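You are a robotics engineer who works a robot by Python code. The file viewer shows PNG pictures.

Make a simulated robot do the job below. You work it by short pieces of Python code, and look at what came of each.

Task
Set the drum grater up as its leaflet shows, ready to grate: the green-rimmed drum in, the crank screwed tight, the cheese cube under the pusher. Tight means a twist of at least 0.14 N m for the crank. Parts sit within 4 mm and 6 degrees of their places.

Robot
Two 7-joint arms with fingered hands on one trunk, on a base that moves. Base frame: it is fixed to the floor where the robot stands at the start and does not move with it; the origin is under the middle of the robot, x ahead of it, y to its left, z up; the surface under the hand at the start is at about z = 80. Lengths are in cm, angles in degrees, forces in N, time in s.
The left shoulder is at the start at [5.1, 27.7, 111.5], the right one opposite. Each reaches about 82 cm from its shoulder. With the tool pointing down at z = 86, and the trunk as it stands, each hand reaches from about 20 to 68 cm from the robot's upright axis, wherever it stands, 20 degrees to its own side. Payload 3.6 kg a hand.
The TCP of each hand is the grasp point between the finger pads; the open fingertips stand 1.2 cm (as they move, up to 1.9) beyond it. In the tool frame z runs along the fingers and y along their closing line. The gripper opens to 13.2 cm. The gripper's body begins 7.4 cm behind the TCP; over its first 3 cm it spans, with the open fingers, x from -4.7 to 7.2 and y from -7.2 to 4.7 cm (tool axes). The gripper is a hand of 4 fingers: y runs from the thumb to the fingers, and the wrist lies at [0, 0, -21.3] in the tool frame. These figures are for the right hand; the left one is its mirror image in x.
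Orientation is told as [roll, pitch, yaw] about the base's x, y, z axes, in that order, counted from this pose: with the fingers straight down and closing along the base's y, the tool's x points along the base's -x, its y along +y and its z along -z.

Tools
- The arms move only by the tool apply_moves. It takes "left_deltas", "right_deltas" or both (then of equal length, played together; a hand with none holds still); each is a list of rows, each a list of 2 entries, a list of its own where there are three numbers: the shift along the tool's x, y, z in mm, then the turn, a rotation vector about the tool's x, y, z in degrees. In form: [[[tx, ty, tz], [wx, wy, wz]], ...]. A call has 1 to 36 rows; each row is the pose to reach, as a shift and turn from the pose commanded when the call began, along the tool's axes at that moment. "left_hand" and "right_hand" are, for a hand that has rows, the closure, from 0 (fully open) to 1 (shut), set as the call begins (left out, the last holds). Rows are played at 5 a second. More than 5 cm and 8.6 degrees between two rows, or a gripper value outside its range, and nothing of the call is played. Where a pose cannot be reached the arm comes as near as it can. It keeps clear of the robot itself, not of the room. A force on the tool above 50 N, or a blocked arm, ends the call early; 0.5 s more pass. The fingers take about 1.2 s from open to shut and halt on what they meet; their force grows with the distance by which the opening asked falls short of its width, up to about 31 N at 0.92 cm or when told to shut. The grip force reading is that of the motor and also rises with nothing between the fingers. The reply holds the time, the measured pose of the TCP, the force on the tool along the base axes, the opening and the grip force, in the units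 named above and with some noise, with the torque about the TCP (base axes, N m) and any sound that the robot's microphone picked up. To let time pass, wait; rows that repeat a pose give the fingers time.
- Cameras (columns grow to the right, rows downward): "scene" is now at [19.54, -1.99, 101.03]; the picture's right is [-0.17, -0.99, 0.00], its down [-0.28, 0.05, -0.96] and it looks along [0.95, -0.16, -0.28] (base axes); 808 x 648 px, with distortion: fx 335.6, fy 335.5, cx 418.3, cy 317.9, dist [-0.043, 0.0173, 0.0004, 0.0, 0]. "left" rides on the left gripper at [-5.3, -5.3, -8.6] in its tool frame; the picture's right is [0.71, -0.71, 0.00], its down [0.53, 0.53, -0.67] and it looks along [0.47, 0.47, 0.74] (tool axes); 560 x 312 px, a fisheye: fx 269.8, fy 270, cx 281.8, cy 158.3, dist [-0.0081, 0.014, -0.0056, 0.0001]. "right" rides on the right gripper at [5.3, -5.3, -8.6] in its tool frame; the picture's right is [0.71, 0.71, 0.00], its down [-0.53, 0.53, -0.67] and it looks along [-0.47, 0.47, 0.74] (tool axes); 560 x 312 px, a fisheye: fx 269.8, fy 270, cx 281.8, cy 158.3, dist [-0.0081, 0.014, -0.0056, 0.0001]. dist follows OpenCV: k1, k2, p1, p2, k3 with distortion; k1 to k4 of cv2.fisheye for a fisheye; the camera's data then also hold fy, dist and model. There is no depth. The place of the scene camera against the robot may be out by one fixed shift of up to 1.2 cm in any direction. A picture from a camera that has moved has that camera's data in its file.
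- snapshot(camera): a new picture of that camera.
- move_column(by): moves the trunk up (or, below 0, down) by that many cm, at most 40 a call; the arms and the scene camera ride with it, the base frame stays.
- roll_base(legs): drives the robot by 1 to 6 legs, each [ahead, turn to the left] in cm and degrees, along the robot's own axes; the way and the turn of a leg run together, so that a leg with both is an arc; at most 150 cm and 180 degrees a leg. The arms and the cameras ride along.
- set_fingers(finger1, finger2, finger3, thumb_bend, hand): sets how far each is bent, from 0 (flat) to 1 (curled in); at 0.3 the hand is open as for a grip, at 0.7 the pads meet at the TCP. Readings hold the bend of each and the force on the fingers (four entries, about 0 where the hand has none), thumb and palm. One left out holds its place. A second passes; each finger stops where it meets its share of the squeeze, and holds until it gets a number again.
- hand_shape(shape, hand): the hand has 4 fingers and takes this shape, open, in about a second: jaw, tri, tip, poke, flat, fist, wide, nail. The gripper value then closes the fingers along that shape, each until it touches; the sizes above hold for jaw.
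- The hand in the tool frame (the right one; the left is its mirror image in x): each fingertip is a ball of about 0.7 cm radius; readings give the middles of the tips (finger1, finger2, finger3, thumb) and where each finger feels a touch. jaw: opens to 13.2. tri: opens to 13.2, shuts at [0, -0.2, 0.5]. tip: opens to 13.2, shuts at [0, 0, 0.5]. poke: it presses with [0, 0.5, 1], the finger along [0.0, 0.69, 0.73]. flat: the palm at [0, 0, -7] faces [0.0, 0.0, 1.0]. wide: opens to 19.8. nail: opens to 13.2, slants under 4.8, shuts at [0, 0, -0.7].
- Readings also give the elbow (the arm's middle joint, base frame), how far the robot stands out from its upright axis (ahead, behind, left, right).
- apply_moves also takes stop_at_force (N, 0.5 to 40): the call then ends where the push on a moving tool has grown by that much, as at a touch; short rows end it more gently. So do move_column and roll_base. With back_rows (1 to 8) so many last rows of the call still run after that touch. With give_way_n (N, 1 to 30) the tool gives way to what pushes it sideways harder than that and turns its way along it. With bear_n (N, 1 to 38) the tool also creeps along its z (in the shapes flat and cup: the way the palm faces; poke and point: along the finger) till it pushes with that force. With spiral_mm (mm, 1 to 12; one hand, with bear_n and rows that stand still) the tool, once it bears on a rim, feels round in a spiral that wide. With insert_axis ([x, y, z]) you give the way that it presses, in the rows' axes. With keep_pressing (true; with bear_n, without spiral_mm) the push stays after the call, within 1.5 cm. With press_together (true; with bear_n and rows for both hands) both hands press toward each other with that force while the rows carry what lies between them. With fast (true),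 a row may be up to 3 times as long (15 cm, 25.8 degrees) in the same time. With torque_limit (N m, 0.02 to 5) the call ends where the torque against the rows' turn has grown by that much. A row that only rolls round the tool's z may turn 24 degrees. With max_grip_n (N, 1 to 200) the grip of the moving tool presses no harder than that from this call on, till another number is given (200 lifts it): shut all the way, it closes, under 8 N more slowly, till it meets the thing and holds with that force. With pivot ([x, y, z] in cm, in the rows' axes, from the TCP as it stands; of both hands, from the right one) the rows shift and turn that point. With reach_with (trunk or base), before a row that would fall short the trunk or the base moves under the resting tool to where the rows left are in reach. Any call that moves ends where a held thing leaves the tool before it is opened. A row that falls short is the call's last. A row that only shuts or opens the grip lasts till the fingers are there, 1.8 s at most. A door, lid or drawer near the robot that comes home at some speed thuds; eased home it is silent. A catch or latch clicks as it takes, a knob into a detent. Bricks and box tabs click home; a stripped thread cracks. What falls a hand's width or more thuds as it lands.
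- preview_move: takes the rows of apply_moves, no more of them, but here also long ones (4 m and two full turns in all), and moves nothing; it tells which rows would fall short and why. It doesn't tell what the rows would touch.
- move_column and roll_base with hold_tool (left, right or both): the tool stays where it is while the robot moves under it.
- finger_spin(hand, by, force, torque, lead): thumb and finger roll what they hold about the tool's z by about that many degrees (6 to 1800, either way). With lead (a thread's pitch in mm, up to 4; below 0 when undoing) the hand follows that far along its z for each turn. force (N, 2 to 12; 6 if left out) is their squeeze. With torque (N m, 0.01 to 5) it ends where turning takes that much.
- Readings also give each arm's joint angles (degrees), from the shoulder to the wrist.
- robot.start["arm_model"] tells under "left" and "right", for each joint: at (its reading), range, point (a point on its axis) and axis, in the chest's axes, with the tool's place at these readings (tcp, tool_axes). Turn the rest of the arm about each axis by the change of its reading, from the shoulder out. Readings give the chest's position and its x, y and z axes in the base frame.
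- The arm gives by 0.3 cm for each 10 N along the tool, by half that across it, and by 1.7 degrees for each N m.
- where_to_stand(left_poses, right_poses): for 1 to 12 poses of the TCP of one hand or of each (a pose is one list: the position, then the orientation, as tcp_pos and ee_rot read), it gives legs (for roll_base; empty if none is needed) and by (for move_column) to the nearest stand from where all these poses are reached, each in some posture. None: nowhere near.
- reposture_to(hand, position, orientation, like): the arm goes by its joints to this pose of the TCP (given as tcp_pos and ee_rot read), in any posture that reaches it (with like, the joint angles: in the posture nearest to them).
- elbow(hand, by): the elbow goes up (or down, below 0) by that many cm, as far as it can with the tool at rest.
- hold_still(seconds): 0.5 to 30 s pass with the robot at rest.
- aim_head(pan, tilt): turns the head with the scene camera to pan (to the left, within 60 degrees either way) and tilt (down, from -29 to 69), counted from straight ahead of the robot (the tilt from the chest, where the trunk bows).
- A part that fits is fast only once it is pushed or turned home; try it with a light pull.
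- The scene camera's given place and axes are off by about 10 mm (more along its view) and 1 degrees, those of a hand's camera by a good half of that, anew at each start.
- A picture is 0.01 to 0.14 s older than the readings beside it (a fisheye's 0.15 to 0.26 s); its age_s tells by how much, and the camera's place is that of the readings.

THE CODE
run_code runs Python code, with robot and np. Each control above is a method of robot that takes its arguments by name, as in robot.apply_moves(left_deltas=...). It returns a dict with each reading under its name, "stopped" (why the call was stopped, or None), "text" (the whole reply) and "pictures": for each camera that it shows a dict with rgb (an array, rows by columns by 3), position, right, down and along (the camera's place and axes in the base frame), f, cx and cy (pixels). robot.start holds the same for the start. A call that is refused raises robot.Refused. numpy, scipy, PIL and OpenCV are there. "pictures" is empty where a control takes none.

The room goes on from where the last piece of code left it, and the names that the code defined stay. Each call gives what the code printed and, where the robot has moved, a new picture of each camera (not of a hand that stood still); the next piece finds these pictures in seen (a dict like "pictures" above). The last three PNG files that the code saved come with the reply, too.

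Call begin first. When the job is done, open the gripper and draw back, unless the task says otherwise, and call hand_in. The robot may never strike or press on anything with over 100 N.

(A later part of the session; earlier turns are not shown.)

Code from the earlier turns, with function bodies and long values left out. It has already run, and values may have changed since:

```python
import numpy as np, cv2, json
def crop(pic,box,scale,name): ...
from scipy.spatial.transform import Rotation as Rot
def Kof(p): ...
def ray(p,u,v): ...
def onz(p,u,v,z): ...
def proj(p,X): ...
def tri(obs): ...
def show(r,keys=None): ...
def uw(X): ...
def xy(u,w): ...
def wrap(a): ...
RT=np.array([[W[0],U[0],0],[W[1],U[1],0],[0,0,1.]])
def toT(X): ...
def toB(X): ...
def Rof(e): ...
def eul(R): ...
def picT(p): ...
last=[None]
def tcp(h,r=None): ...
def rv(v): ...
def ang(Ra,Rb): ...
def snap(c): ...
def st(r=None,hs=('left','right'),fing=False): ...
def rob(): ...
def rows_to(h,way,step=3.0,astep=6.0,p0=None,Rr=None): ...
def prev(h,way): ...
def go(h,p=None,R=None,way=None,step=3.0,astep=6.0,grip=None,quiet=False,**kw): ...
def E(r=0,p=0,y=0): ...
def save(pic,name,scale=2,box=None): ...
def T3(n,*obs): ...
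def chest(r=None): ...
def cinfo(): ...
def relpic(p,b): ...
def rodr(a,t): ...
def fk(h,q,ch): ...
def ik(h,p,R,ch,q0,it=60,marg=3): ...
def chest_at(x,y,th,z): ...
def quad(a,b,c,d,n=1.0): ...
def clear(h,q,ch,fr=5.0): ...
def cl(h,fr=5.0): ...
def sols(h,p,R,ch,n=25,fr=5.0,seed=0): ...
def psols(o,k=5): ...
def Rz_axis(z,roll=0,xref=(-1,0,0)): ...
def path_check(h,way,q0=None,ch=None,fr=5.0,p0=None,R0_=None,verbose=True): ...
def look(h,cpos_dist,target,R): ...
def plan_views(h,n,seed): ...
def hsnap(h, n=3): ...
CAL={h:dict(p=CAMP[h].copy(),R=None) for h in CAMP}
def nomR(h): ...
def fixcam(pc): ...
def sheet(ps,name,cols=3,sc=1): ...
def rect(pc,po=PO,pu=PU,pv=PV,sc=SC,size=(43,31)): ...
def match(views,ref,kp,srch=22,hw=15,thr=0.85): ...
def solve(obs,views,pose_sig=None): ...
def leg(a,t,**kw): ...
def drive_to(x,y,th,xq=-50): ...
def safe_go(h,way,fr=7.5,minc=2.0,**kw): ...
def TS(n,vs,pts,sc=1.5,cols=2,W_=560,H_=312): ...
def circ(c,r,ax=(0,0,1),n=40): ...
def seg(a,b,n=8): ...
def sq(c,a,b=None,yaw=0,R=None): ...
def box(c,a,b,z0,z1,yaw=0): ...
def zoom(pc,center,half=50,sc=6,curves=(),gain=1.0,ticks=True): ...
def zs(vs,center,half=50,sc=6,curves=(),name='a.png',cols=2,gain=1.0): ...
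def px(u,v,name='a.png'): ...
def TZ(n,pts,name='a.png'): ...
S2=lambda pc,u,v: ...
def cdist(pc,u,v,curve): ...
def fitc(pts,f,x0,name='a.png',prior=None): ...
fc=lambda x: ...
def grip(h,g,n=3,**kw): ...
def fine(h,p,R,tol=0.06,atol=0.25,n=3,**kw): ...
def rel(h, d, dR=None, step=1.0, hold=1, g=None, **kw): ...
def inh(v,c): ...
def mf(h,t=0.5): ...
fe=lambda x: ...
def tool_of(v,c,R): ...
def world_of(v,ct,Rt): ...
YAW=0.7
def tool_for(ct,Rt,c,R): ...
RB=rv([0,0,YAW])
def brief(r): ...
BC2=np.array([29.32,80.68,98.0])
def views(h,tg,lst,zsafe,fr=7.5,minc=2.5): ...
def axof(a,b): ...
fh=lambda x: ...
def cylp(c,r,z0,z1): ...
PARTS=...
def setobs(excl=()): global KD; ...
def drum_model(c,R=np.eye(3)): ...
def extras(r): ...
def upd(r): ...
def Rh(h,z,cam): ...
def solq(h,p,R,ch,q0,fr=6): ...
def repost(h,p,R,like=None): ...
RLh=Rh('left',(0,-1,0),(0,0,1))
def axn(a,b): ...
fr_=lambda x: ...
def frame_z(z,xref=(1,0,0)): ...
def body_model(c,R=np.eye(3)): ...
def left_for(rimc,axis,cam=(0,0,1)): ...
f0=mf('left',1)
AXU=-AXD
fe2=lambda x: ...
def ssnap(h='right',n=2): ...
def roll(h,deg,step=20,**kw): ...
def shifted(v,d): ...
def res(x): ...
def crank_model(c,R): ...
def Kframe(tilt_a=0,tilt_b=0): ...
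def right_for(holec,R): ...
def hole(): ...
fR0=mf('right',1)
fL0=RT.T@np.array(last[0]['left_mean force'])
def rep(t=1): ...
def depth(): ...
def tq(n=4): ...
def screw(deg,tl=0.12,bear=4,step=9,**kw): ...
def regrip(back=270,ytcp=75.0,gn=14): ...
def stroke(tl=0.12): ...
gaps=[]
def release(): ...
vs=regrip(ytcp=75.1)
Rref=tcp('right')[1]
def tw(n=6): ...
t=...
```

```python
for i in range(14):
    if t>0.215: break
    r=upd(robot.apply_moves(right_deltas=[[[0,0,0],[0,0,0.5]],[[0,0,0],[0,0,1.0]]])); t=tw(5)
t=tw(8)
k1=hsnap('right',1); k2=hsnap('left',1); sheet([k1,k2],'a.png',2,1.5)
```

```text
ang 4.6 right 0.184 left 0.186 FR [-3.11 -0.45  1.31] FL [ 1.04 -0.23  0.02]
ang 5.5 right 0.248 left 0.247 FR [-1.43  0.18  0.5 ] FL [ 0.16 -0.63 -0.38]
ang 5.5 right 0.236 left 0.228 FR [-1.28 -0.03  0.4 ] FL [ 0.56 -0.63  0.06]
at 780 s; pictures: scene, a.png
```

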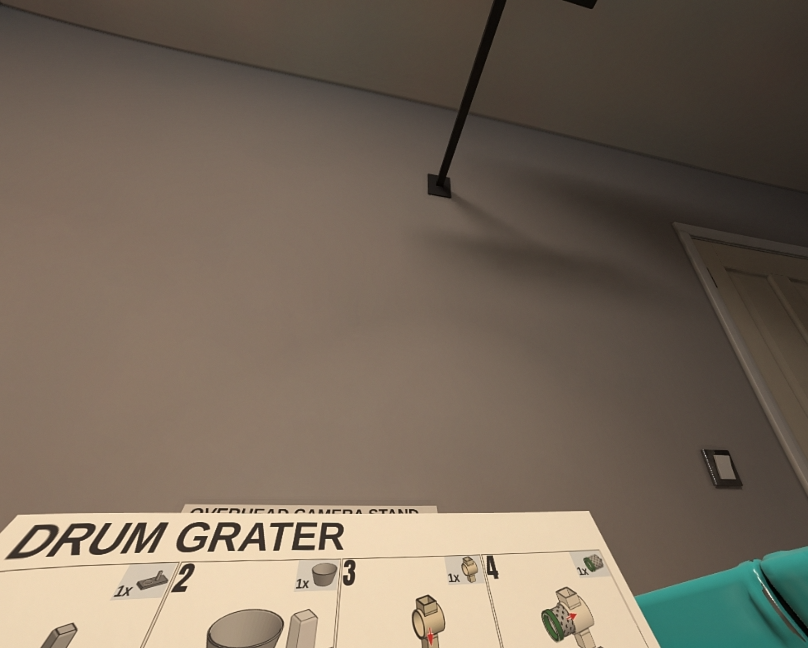

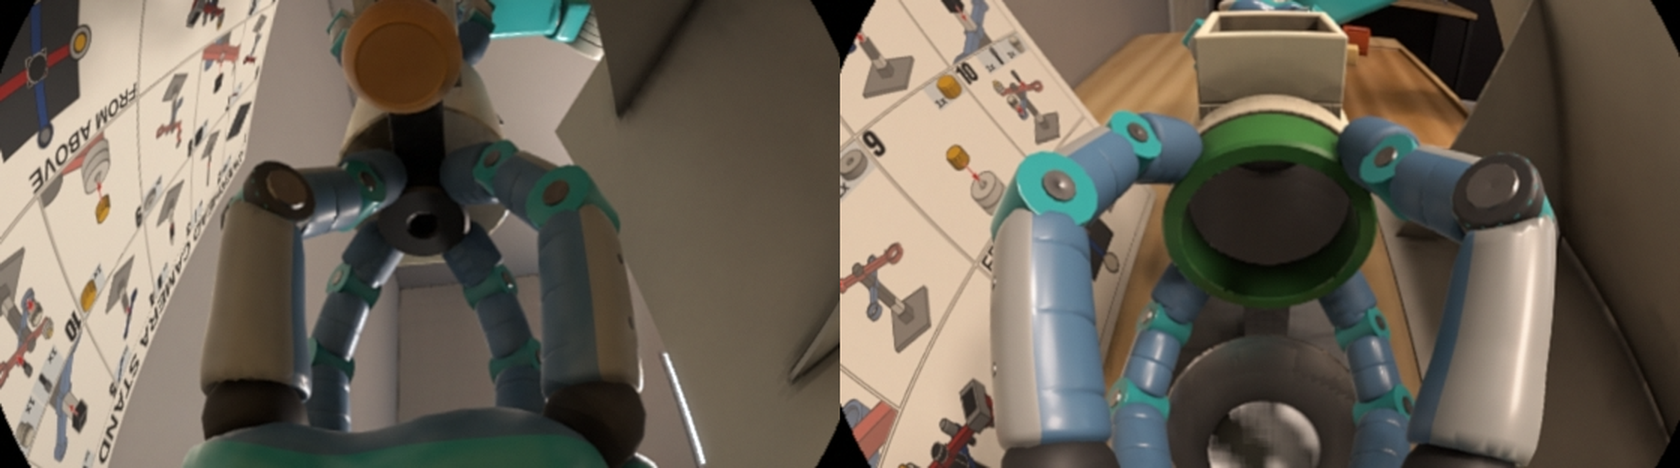

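```python
grip('right',0.55,n=4); tw(2)
v1=hsnap('right',2)
rel('right',-AXU*1.5+[0,0,0.5],step=0.5,hold=0,stop_at_force=4)
rel('right',-AXU*5+[0,0,3.5],step=0.8,stop_at_force=4); print(cl('right',6))
roll('right',-100); st(hs=('right',)); print(cl('right',6))
print(mf('left',1)-f0)
v2=hsnap('right',2); sheet([v1,v2],'a.png',2,1.5)
```

```text
ang 5.9 right -0.006 left 0.027 FR [-0.06  0.07  0.69] FL [-0.37 -0.73  0.1 ]
{'up': 16.1, 'fore': 5.7, 'hand': 6.6, 'cam': 4.9, 'fing': 7.4}
right p [29.71 68.69 96.86] eulT [ -90.3  -43.2 -178.9] F [-0.2  -0.46 -0.6 ] M [ 0.01  0.01 -0.01] w 6.03 gf 0.0
    q [66.4, 46.3, -63.7, 53.0, -6.2, 73.4, -57.4] elb [  2.05  41.57 102.54]
{'up': 15.8, 'fore': 5.1, 'hand': 6.5, 'cam': 8.2, 'fing': 7.9}
[-0.55  0.   -0.68]
at 792 s; pictures: scene, right, a.png
```

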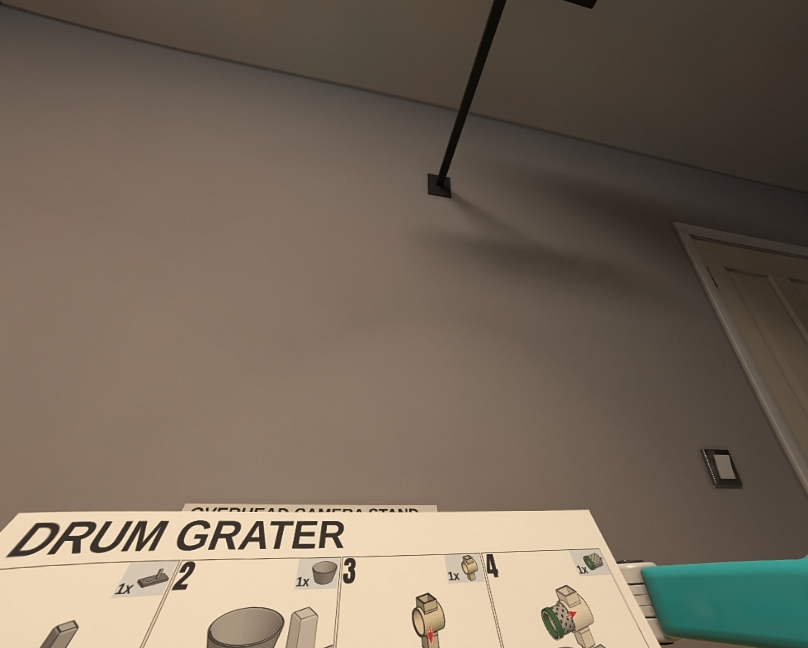

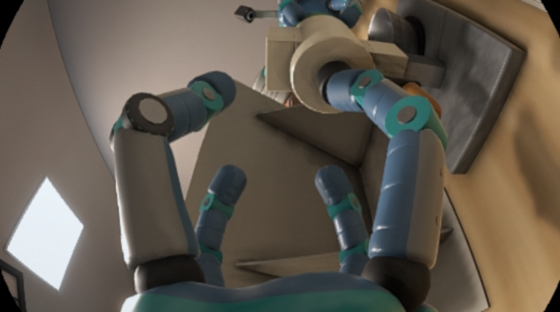

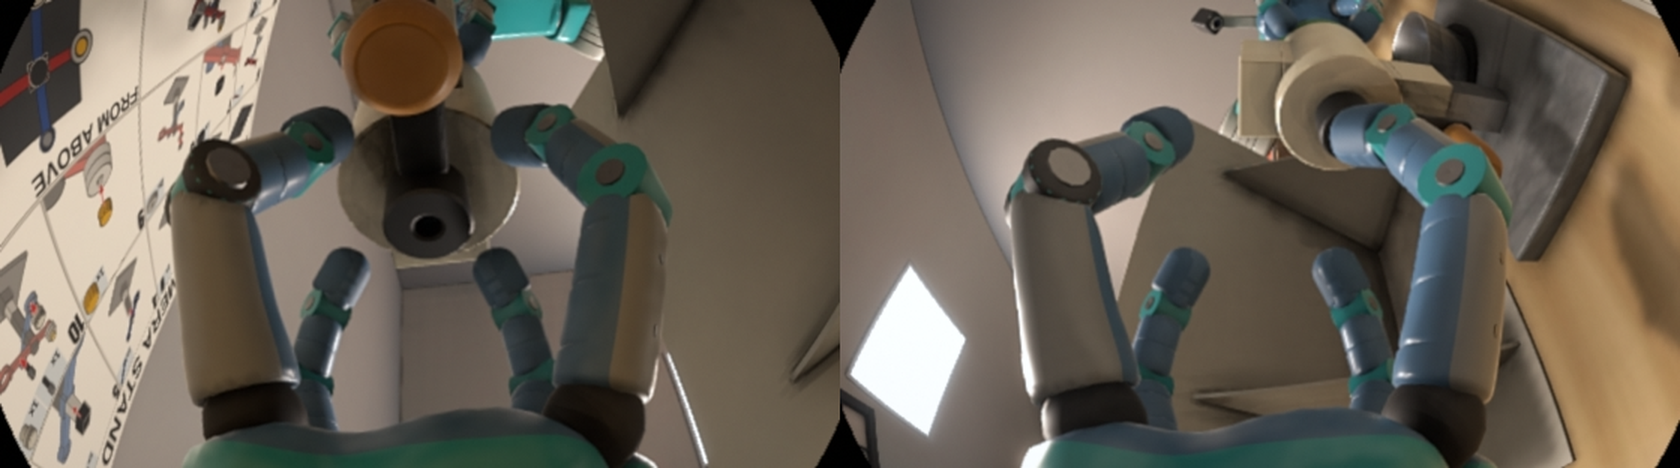

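```python
setobs()
grip('right',0.1)
Rv=Rh('right',(0,1,-1.0),(0,0,1))
pv_=look('right',17.5,(29.4,78.0,92.9),Rv); print(pv_)
pv_=np.array([29.4,77.1,113.5])-Rv@CAL['right']['p']; print(pv_)
safe_go('right',[((29.4,68,106),Rh('right',(0,1,-0.3),(0.2,0,1))),(pv_+[0,0,1],Rv)],fr=7,step=2,minc=2); print(cl('right',7))
v1=hsnap('right',2)
zs([v1],(29.4,79,93),85,6,gain=1.3,curves=[body_model(BC2+[0.05,-.05,0],RB)])
```

```text
[29.42 77.85 98.99]
[ 29.46  78.04 101.22]
right p [ 29.35  78.08 102.13] eulT [ -34.9   29.9 -144.5] F [-0.02  0.45  0.2 ] M [ 0.01  0.01 -0.02] w 11.8 gf 0.1
    q [91.4, 43.3, -69.9, 65.2, -50.9, 67.6, -100.1] elb [  5.18  46.85 114.16]
{'up': 13.2, 'fore': 6.3, 'hand': 7.6, 'cam': 12.4, 'fing': 3.6}
at 799 s; pictures: scene, right, a.png
```

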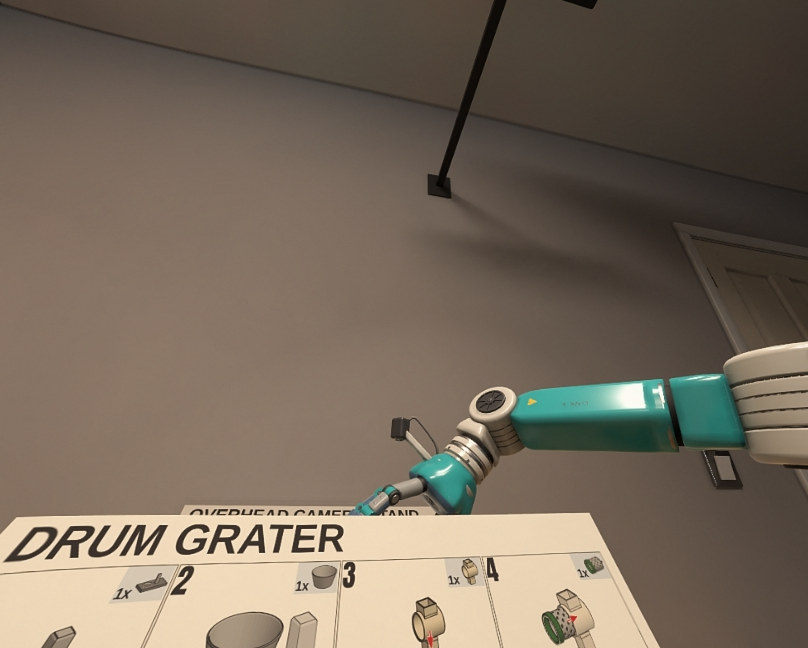

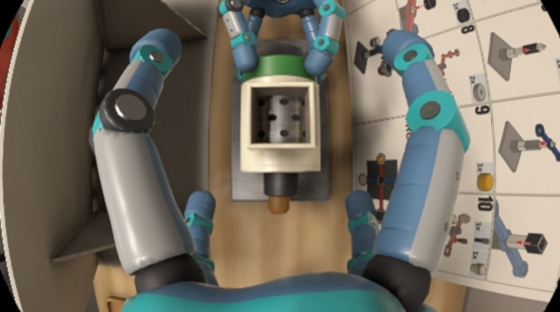

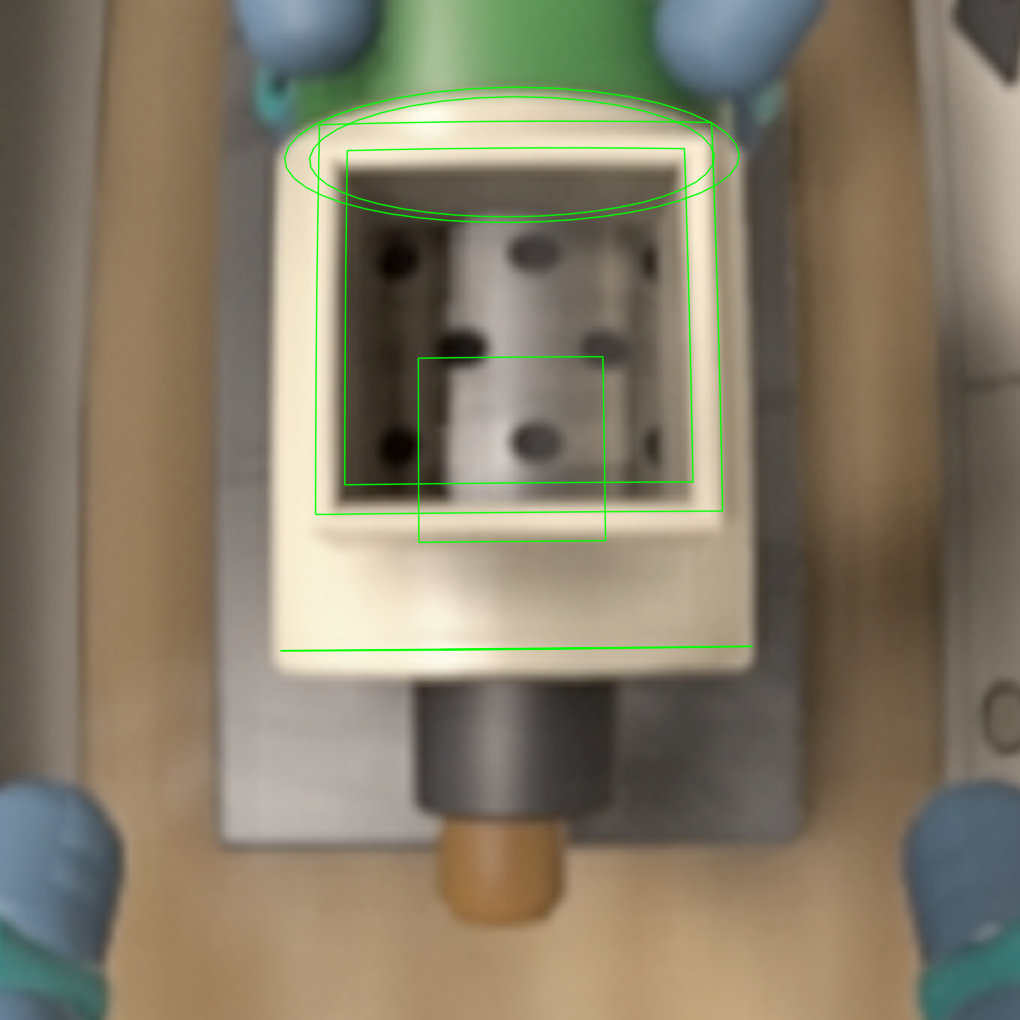

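```python
grip('left',0.35,n=5)
r=rel('left',AXU*7,step=0.8,stop_at_force=4); print(cl('left',6.5))
v2=hsnap('left',2)
r=rel('left',(0,3,8),step=1.5); v3=hsnap('left',2)
v1=hsnap('right',2)
sheet([v1,v2,v3],'a.png',2,1.5)
```

```text
{'up': 12.7, 'fore': 8.2, 'hand': 7.4, 'cam': 11.3, 'fing': 2.5}
at 810 s; pictures: scene, left, a.png
```

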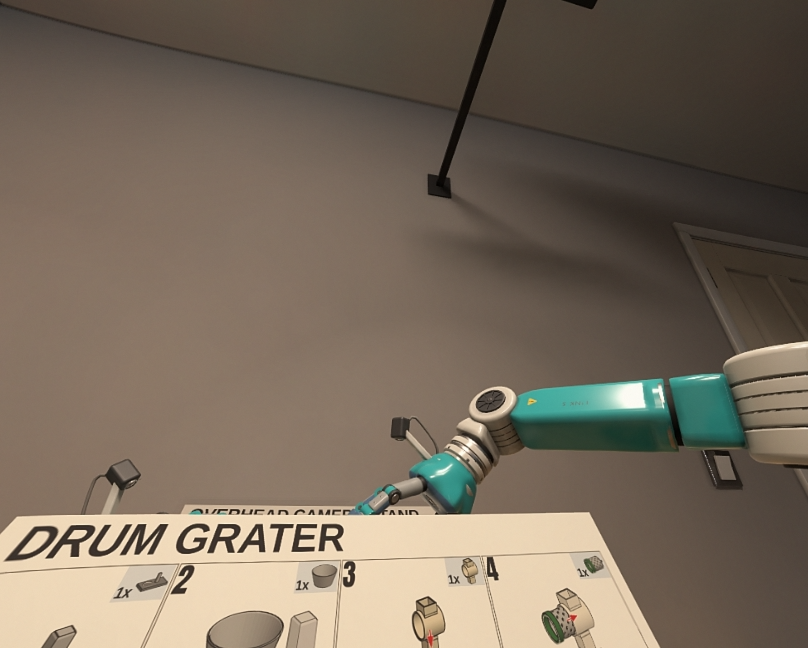

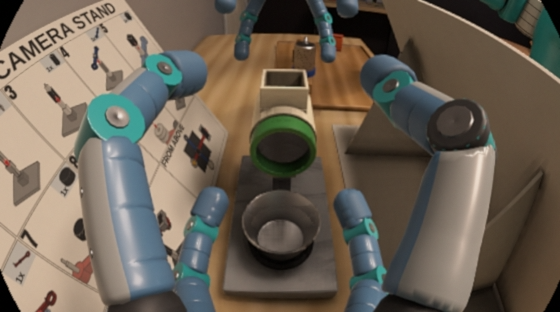

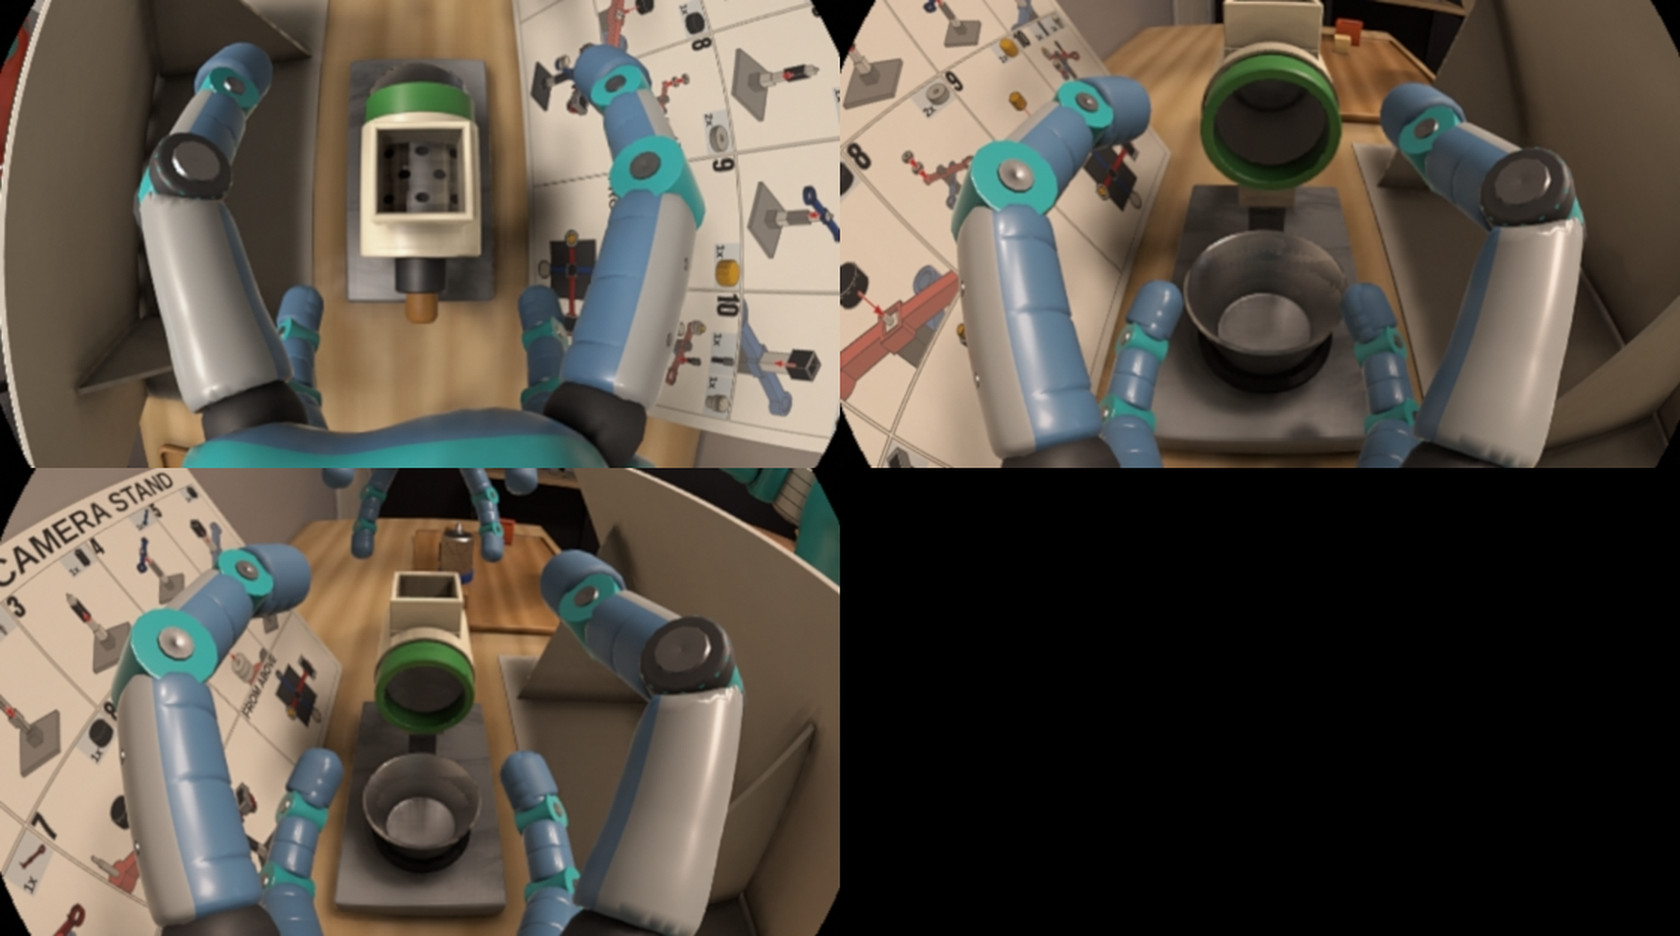

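```python
PARTS['body']=np.vstack([PARTS['body'],cylp((29.4,74.5),1.4,86,94.3)]); setobs()
safe_go('left',[((26,100,108),RLh)],fr=6.5,step=2)
safe_go('right',[((28,70,112),Rv)],fr=7,step=2)
r=upd(robot.move_column(by=120-chest()[0][2],hold_tool='both')); st(); cinfo()
ch=chest()
for p,yaw in [((12.9,16.9,84),90),((15.7,25.1,82.5),90),((24.75,32,86),90),((29.3,80.7,101),90),((29.3,80.7,112),90)]:
    solq('right',p,E(0,0,yaw),ch,[80,70,-70,70,-80,90,50])
R=E(0,0,90)
way=[((24,56,110),E(20,0,150)),((18,40,104),E(0,0,110)),((14,26,100),R)]
way=[((24,56,110),E(10,0,-170)),((20,46,106),E(0,0,140)),((16,32,102),R)]
print(eul(tcp('right')[1])); e,w,q=path_check('right',way,fr=7); r=prev('right',way)
```

```text
left p [ 26.2   99.82 108.22] eulT [-90.  -45.   -0.2] F [-0.41  0.07  0.3 ] M [-0.01  0.01 -0.02] w 8.43 gf 0.0
    q [65.7, 58.6, -51.6, 78.0, -12.3, 59.5, -129.0] elb [  0.26 133.57 106.12]
right p [ 28.14  70.07 112.08] eulT [ -35.4   29.8 -144.8] F [-0.42  0.3   1.2 ] M [-0.02 -0.    0.01] w 11.8 gf 0.0
    q [96.9, 52.7, -65.1, 62.1, -46.6, 82.0, -100.6] elb [  3.47  43.36 118.73]
left p [ 26.16  99.94 108.05] eulT [-90.1 -45.    0. ] F [-0.02 -0.54 -0.4 ] M [-0.   -0.01  0.03] w 8.43 gf 0.0
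    q [56.8, 50.9, -55.5, 69.0, -12.4, 63.8, -141.6] elb [ -0.62 131.82 111.88]
right p [ 28.07  70.19 111.85] eulT [ -35.3   29.7 -144.8] F [-0.32  0.25 -0.3 ] M [0.02 0.02 0.02] w 11.8 gf 0.1
    q [85.4, 51.8, -69.7, 67.4, -47.3, 71.4, -107.1] elb [  2.59  42.09 124.51]
chest ahead 0.33 z 119.75 tilt 0.9 [-47.7, 19.9] [63.0, 25.8, 53.6, 49.3] tcpz 108.05 111.85
right [13. 17. 84.] [ 48  75 -72  47 -75  66 -22] err 0.02 {'up': 31.2, 'fore': 15.3, 'hand': 3.3, 'cam': 6.1, 'fing': 0.6} elb [-11.  30. 116.]
right [16. 25. 82.] [ 50  74 -74  62 -81  63  -4] err 0.01 {'up': 31.1, 'fore': 13.8, 'hand': 3.5, 'cam': 5.5, 'fing': -0.4} elb [-10.  30. 116.]
right [25. 32. 86.] [ 62  59 -74  47 -85  73  -2] err 0.0 {'up': 26.6, 'fore': 13.3, 'hand': 2.8, 'cam': 6.4, 'fing': -0.0} elb [ -3.  36. 116.]
right [ 29.  81. 101.] [ 94  12 -75  37 -87  89  43] err 0.02 {'up': 12.3, 'fore': 10.7, 'hand': 7.3, 'cam': 10.0, 'fing': 3.0} elb [  6.  63. 122.]
right [ 29.  81. 112.] [105  11 -73  26 -83  99  37] err 0.01 {'up': 17.9, 'fore': 18.5, 'hand': 14.7, 'cam': 20.6, 'fing': 7.6} elb [  5.  66. 128.]
[ -35.3   29.7 -144.8]
path err 0.0 {'up': 25.4, 'fore': 19.0, 'hand': 10.1, 'cam': 13.6, 'fing': 3.7} q [  95.   88. -107.   86.  -70.   74.    9.]
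every row is in reach
right fingertips at the last pose, as now bent (base frame): [[61.5, -11.7, 101.5], [64.8, -3.0, 101.5], [73.5, -6.4, 101.6], [70.2, -15.1, 101.6]]
at 815 s; pictures: scene, right, left
```

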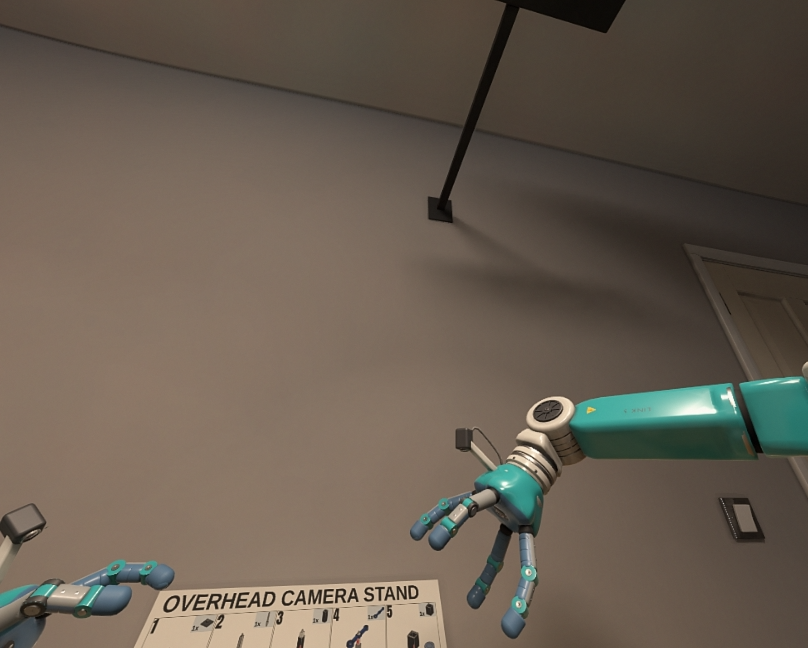

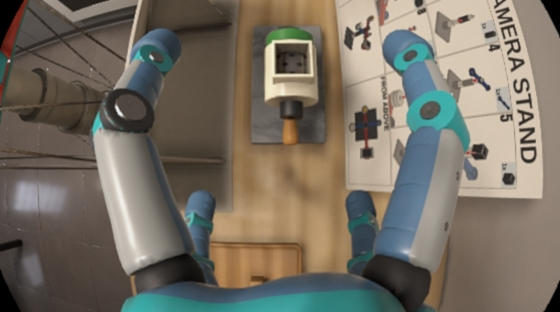

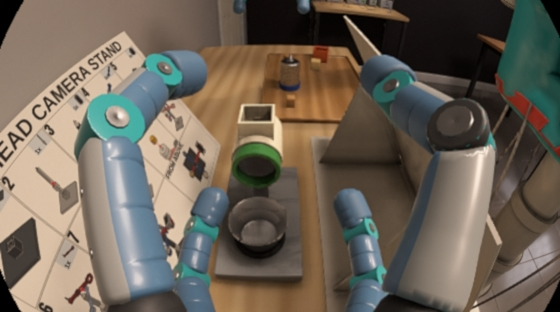

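```python
go('right',way=way,step=3); grip('right',0.0)
upd(robot.aim_head(pan=-55,tilt=30))
hv=views('right',(13.5,19,83),[(E(0,0,180),24),(E(0,0,135),24),(E(10,-10,-135),23),(E(0,10,110),24)],97,minc=2.0)
zs(hv,(12.9,16.9,83.2),55,6,gain=1.4)
```

```text
right p [ 15.93  31.95 102.23] eulT [-0.1 -0.2 90. ] F [0.67 0.03 0.3 ] M [ 0.04  0.02 -0.03] w 11.8 gf 0.1
    q [92.5, 88.8, -103.2, 85.7, -71.1, 74.8, 9.5] elb [-12.32  30.03 130.17]
[19.69 25.01 92.05] {'up': 32.9, 'fore': 21.9, 'hand': 10.6, 'cam': 10.9, 'fing': 4.2}
[22.05 18.97 92.25] unsafe 0.66 {'up': 23.2, 'fore': 23.1, 'hand': 12.5, 'cam': 13.0, 'fing': 5.8}
[13.52 28.69 89.37] {'up': 35.4, 'fore': 18.2, 'hand': 9.6, 'cam': 8.9, 'fing': 3.3}
[20.45 17.07 93.43] {'up': 32.3, 'fore': 24.1, 'hand': 13.2, 'cam': 18.3, 'fing': 7.1}
at 837 s; pictures: scene, right, a.png
```

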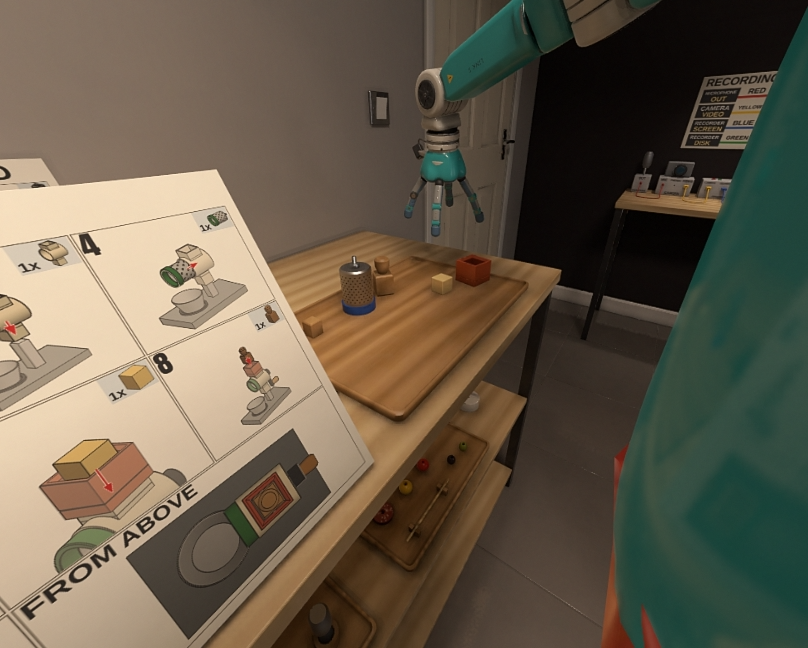

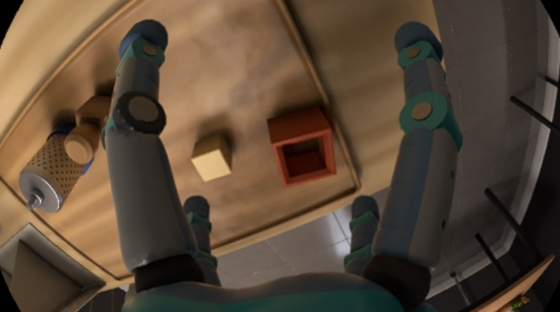

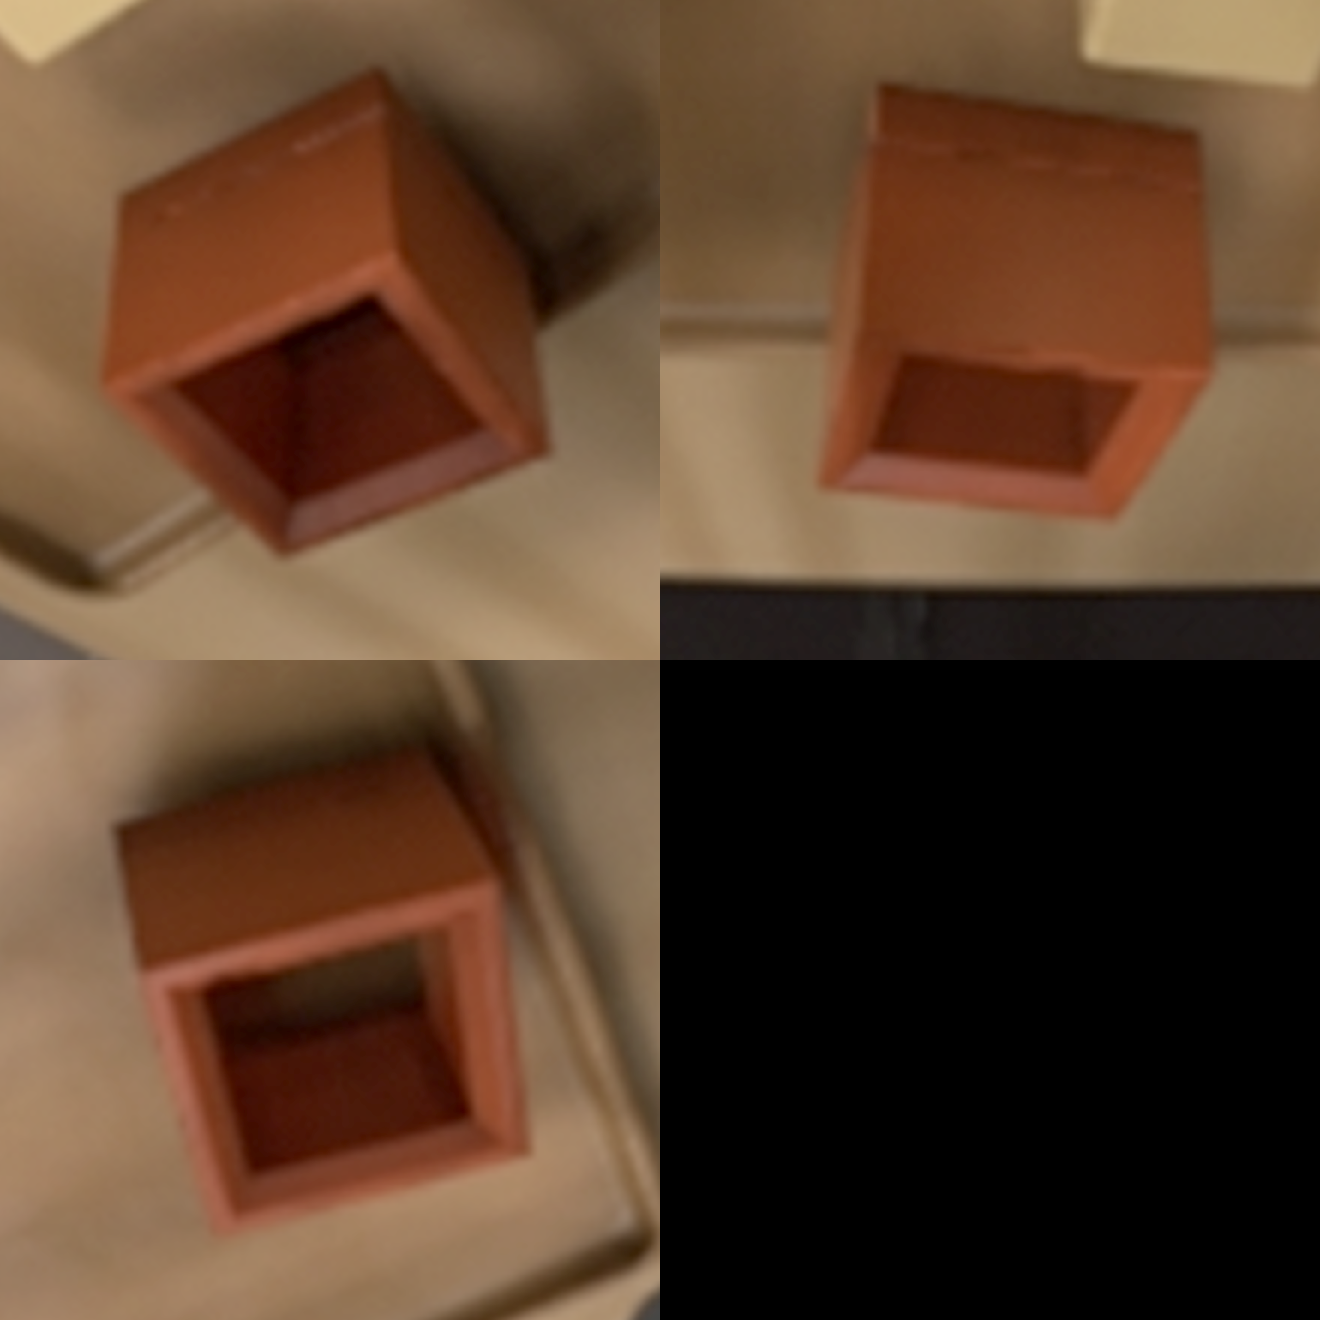

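```python
k1=TZ('+x+y',[(397,253),(1213,368),(139,968)])
k2=TZ('+x-y',[(552,454),(1118,520),(497,878)])
k3=TZ('-x-y',[(283,558),(818,487),(531,1153)])
k4=TZ('-x+y',[(101,390),(213,1236)])
TZ('bottom +x+y',[(380,67),(1197,133),(115,828)]);TZ('bottom -x+y',[(121,197),(878,85)])
def sqfit(ks_):
    k1,k2,k3,k4=ks_; c=np.mean(ks_,0); d=(k1-k4)+(k2-k3); e_=(k1-k2)+(k4-k3)
    yaw=(np.degrees(np.arctan2(d[1],d[0]))+np.degrees(np.arctan2(-e_[0],e_[1])))/2; print(c,np.linalg.norm(d)/2,np.linalg.norm(e_)/2,yaw); return c,yaw
HC,HY=sqfit([k1,k2,k3,k4])
zs(hv,(15.7,25.1,82.3),40,8,gain=1.2,name='b.png')
```

```text
+x+y [15.99 18.94 85.13] [0.06, 0.12, 0.07]
+x-y [14.93 14.05 85.22] [0.05, 0.09, 0.05]
-x-y [10.04 15.12 85.2 ] [0.03, 0.07, 0.05]
-x+y [11.14 20.04 85.31] [0.01, 0.01]
bottom +x+y [15.97 18.95 80.89] [0.04, 0.1, 0.09]
bottom -x+y [11.11 20.   80.84] [0.04, 0.04]
[13.03 17.04 85.22] 4.98866533816185 5.025951554929647 -12.48043065358242
at 837 s; pictures: b.png
```

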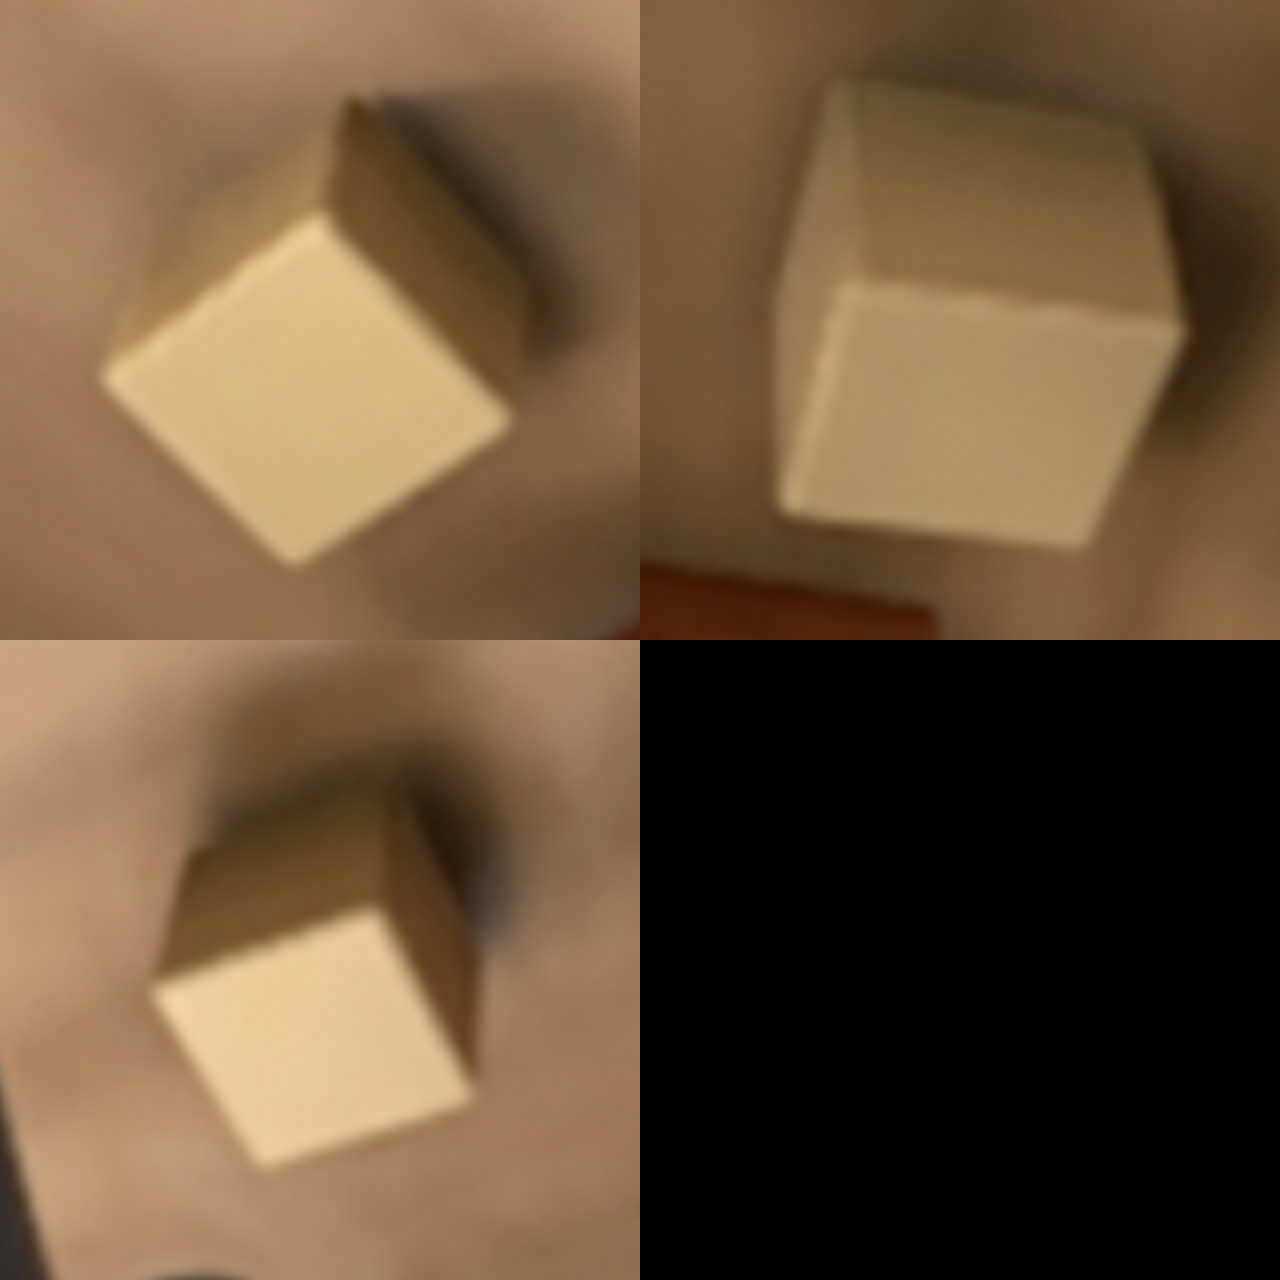

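```python
n='b.png'
CC,CY=sqfit([TZ('a',[(321,210),(1187,325),(150,990)],n),TZ('b',[(516,421),(1085,550),(380,902)],n),TZ('c',[(292,573),(779,514),(479,1101)],n),TZ('d',[(99,378),(846,281),(263,1173)],n)])
def hop_model(c,R):
    L=[sq((0,0,0),5.0),sq((0,0,-.5),3.55),sq((0,0,-4.35),5.0)]+[seg((i*2.5,j*2.5,0),(i*2.5,j*2.5,-4.35)) for i in(1,-1) for j in (1,-1)]
    return [np.array(c)+l@R.T for l in L]
R=E(0,0,90+HY)
grip('right',0.4)
safe_go('right',[((HC[0],HC[1],94),R),((HC[0],HC[1],89),R)],fr=6,minc=1,quiet=True); fine('right',(HC[0],HC[1],88),R); v1=hsnap('right',1)
go('right',(HC[0],HC[1],84.5),R,step=0.6,stop_at_force=3,quiet=True); fine('right',(HC[0],HC[1],84.5),R); st(hs=('right',)); v0=hsnap('right',2)
zs([v1,v0],(280,125),105,3.2,gain=1.4,curves=[hop_model(HC,rv([0,0,HY]))])
```

```text
a [17.25 26.38 83.7 ] [0.05, 0.13, 0.11]
b [16.85 23.47 83.68] [0.02, 0.08, 0.06]
c [13.98 23.9  83.74] [0.05, 0.1, 0.05]
d [14.39 26.76 83.71] [0.04, 0.12, 0.11]
[15.62 25.13 83.71] 2.8965082069793078 2.914944860154855 -8.129134832652543
right p [13.04 17.2  84.5 ] eulT [-0.1  0.6 77.6] F [-0.57 -0.29  0.4 ] M [-0.02  0.04  0.  ] w 7.87 gf 0.0
    q [60.7, 75.8, -99.6, 48.4, -57.9, 58.8, -11.9] elb [ -9.27  30.16 119.68]
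at 847 s; pictures: scene, right, a.png
```

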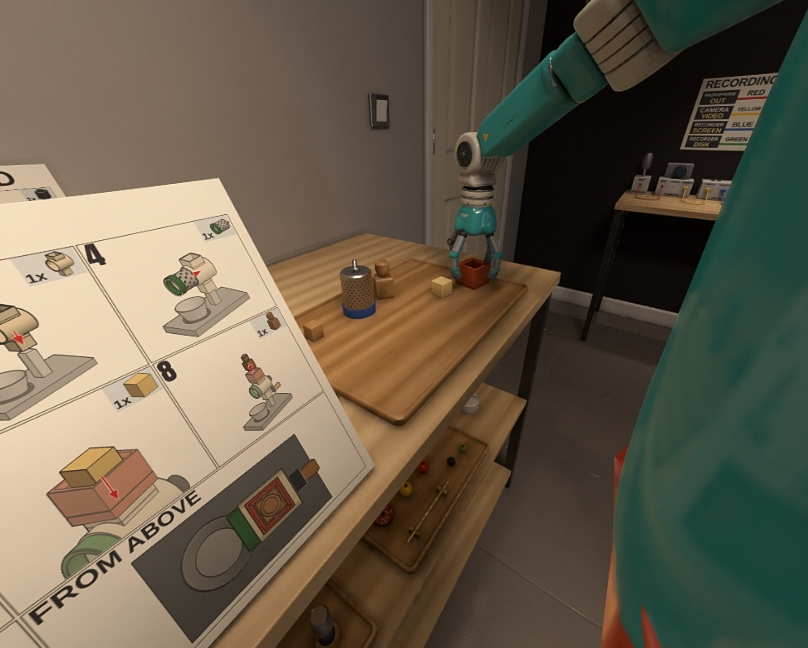

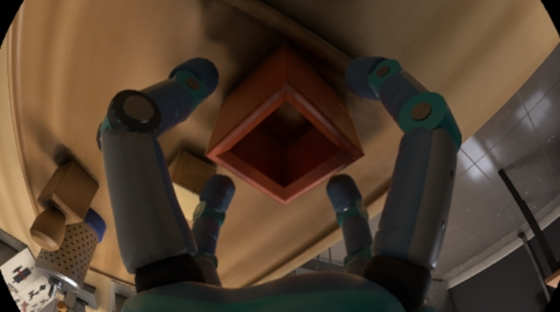

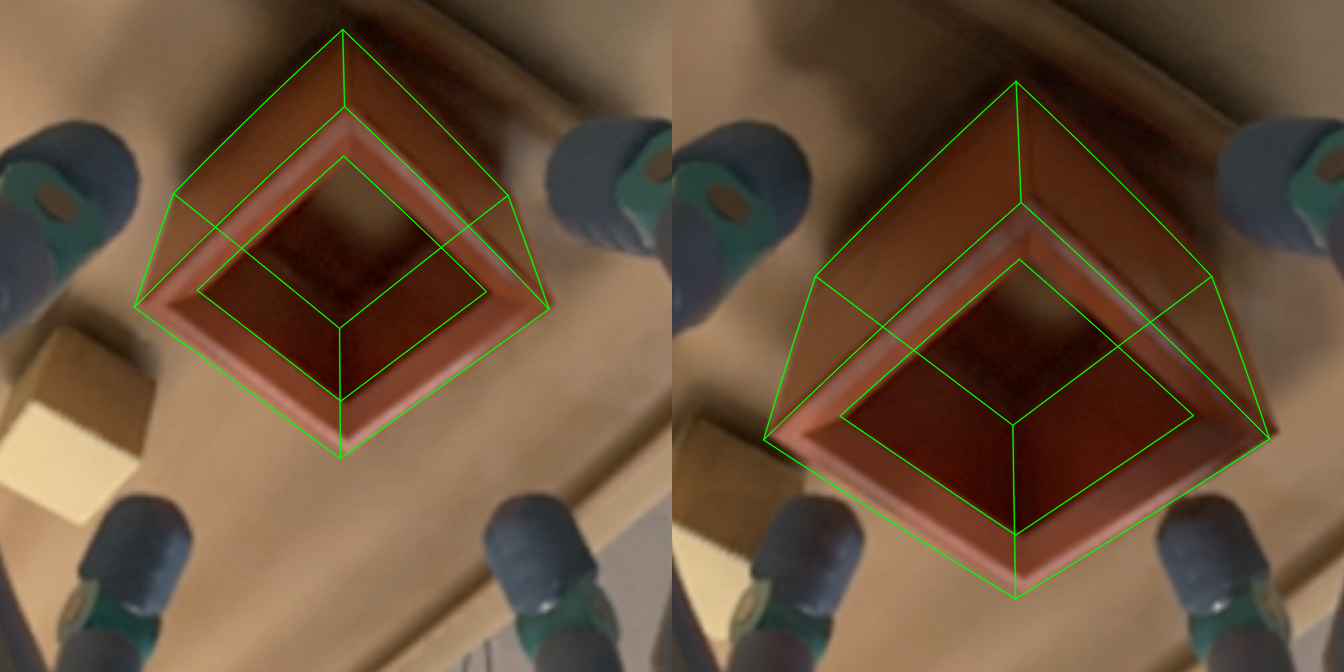

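```python
rel('right',(-0.1,-0.15,0))
grip('right',1.0,n=6,max_grip_n=12); st(hs=('right',),fing=True)
rel('right',(0,0,4),step=0.8); print(mf('right'))
safe_go('right',[((15,22,98),R),((22,45,107),E(0,0,90+YAW))],fr=6,minc=1)
v1=hsnap('right',2); print(last[0]['right_fingertips'])
zs([v1],(282,125),100,6,gain=1.4)
```

```text
right p [13.   17.11 84.45] eulT [-0.1  0.6 77.6] F [-0.52 -0.43 -0.1 ] M [-0.02 -0.01  0.02] w 4.71 gf 12.3
    q [60.6, 75.9, -99.5, 48.3, -57.8, 58.8, -12.2] elb [ -9.02  29.91 119.62]
    bend [0.56, 0.57, 0.57, 0.55] ff [10.5, 10.8, 9.8, 0.0, 9.9, 0.0] tips [[2.96, -0.01, 0.57], [0.03, 2.92, 0.53], [-2.87, 0.05, 0.47], [-0.01, -3.0, 0.59]]
    right_touch [[2.62, 0.03, 0.52], [0.05, 2.57, 0.52], [-2.5, 0.02, 0.52], [-0.03, -2.62, 0.56]]
[-0.09  0.26 -1.07]
right p [ 21.79  45.08 107.35] eulT [ 0.1 -0.3 90.6] F [ 0.21  0.23 -0.6 ] M [-0.05  0.02 -0.01] w 4.73 gf 12.6
    q [96.6, 73.6, -94.6, 84.0, -71.2, 82.6, 25.6] elb [ -5.09  34.63 131.55]
[[2.96, -0.01, 0.57], [0.03, 2.92, 0.53], [-2.87, 0.05, 0.47], [-0.01, -3.0, 0.59]]
at 857 s; pictures: scene, right, a.png
```

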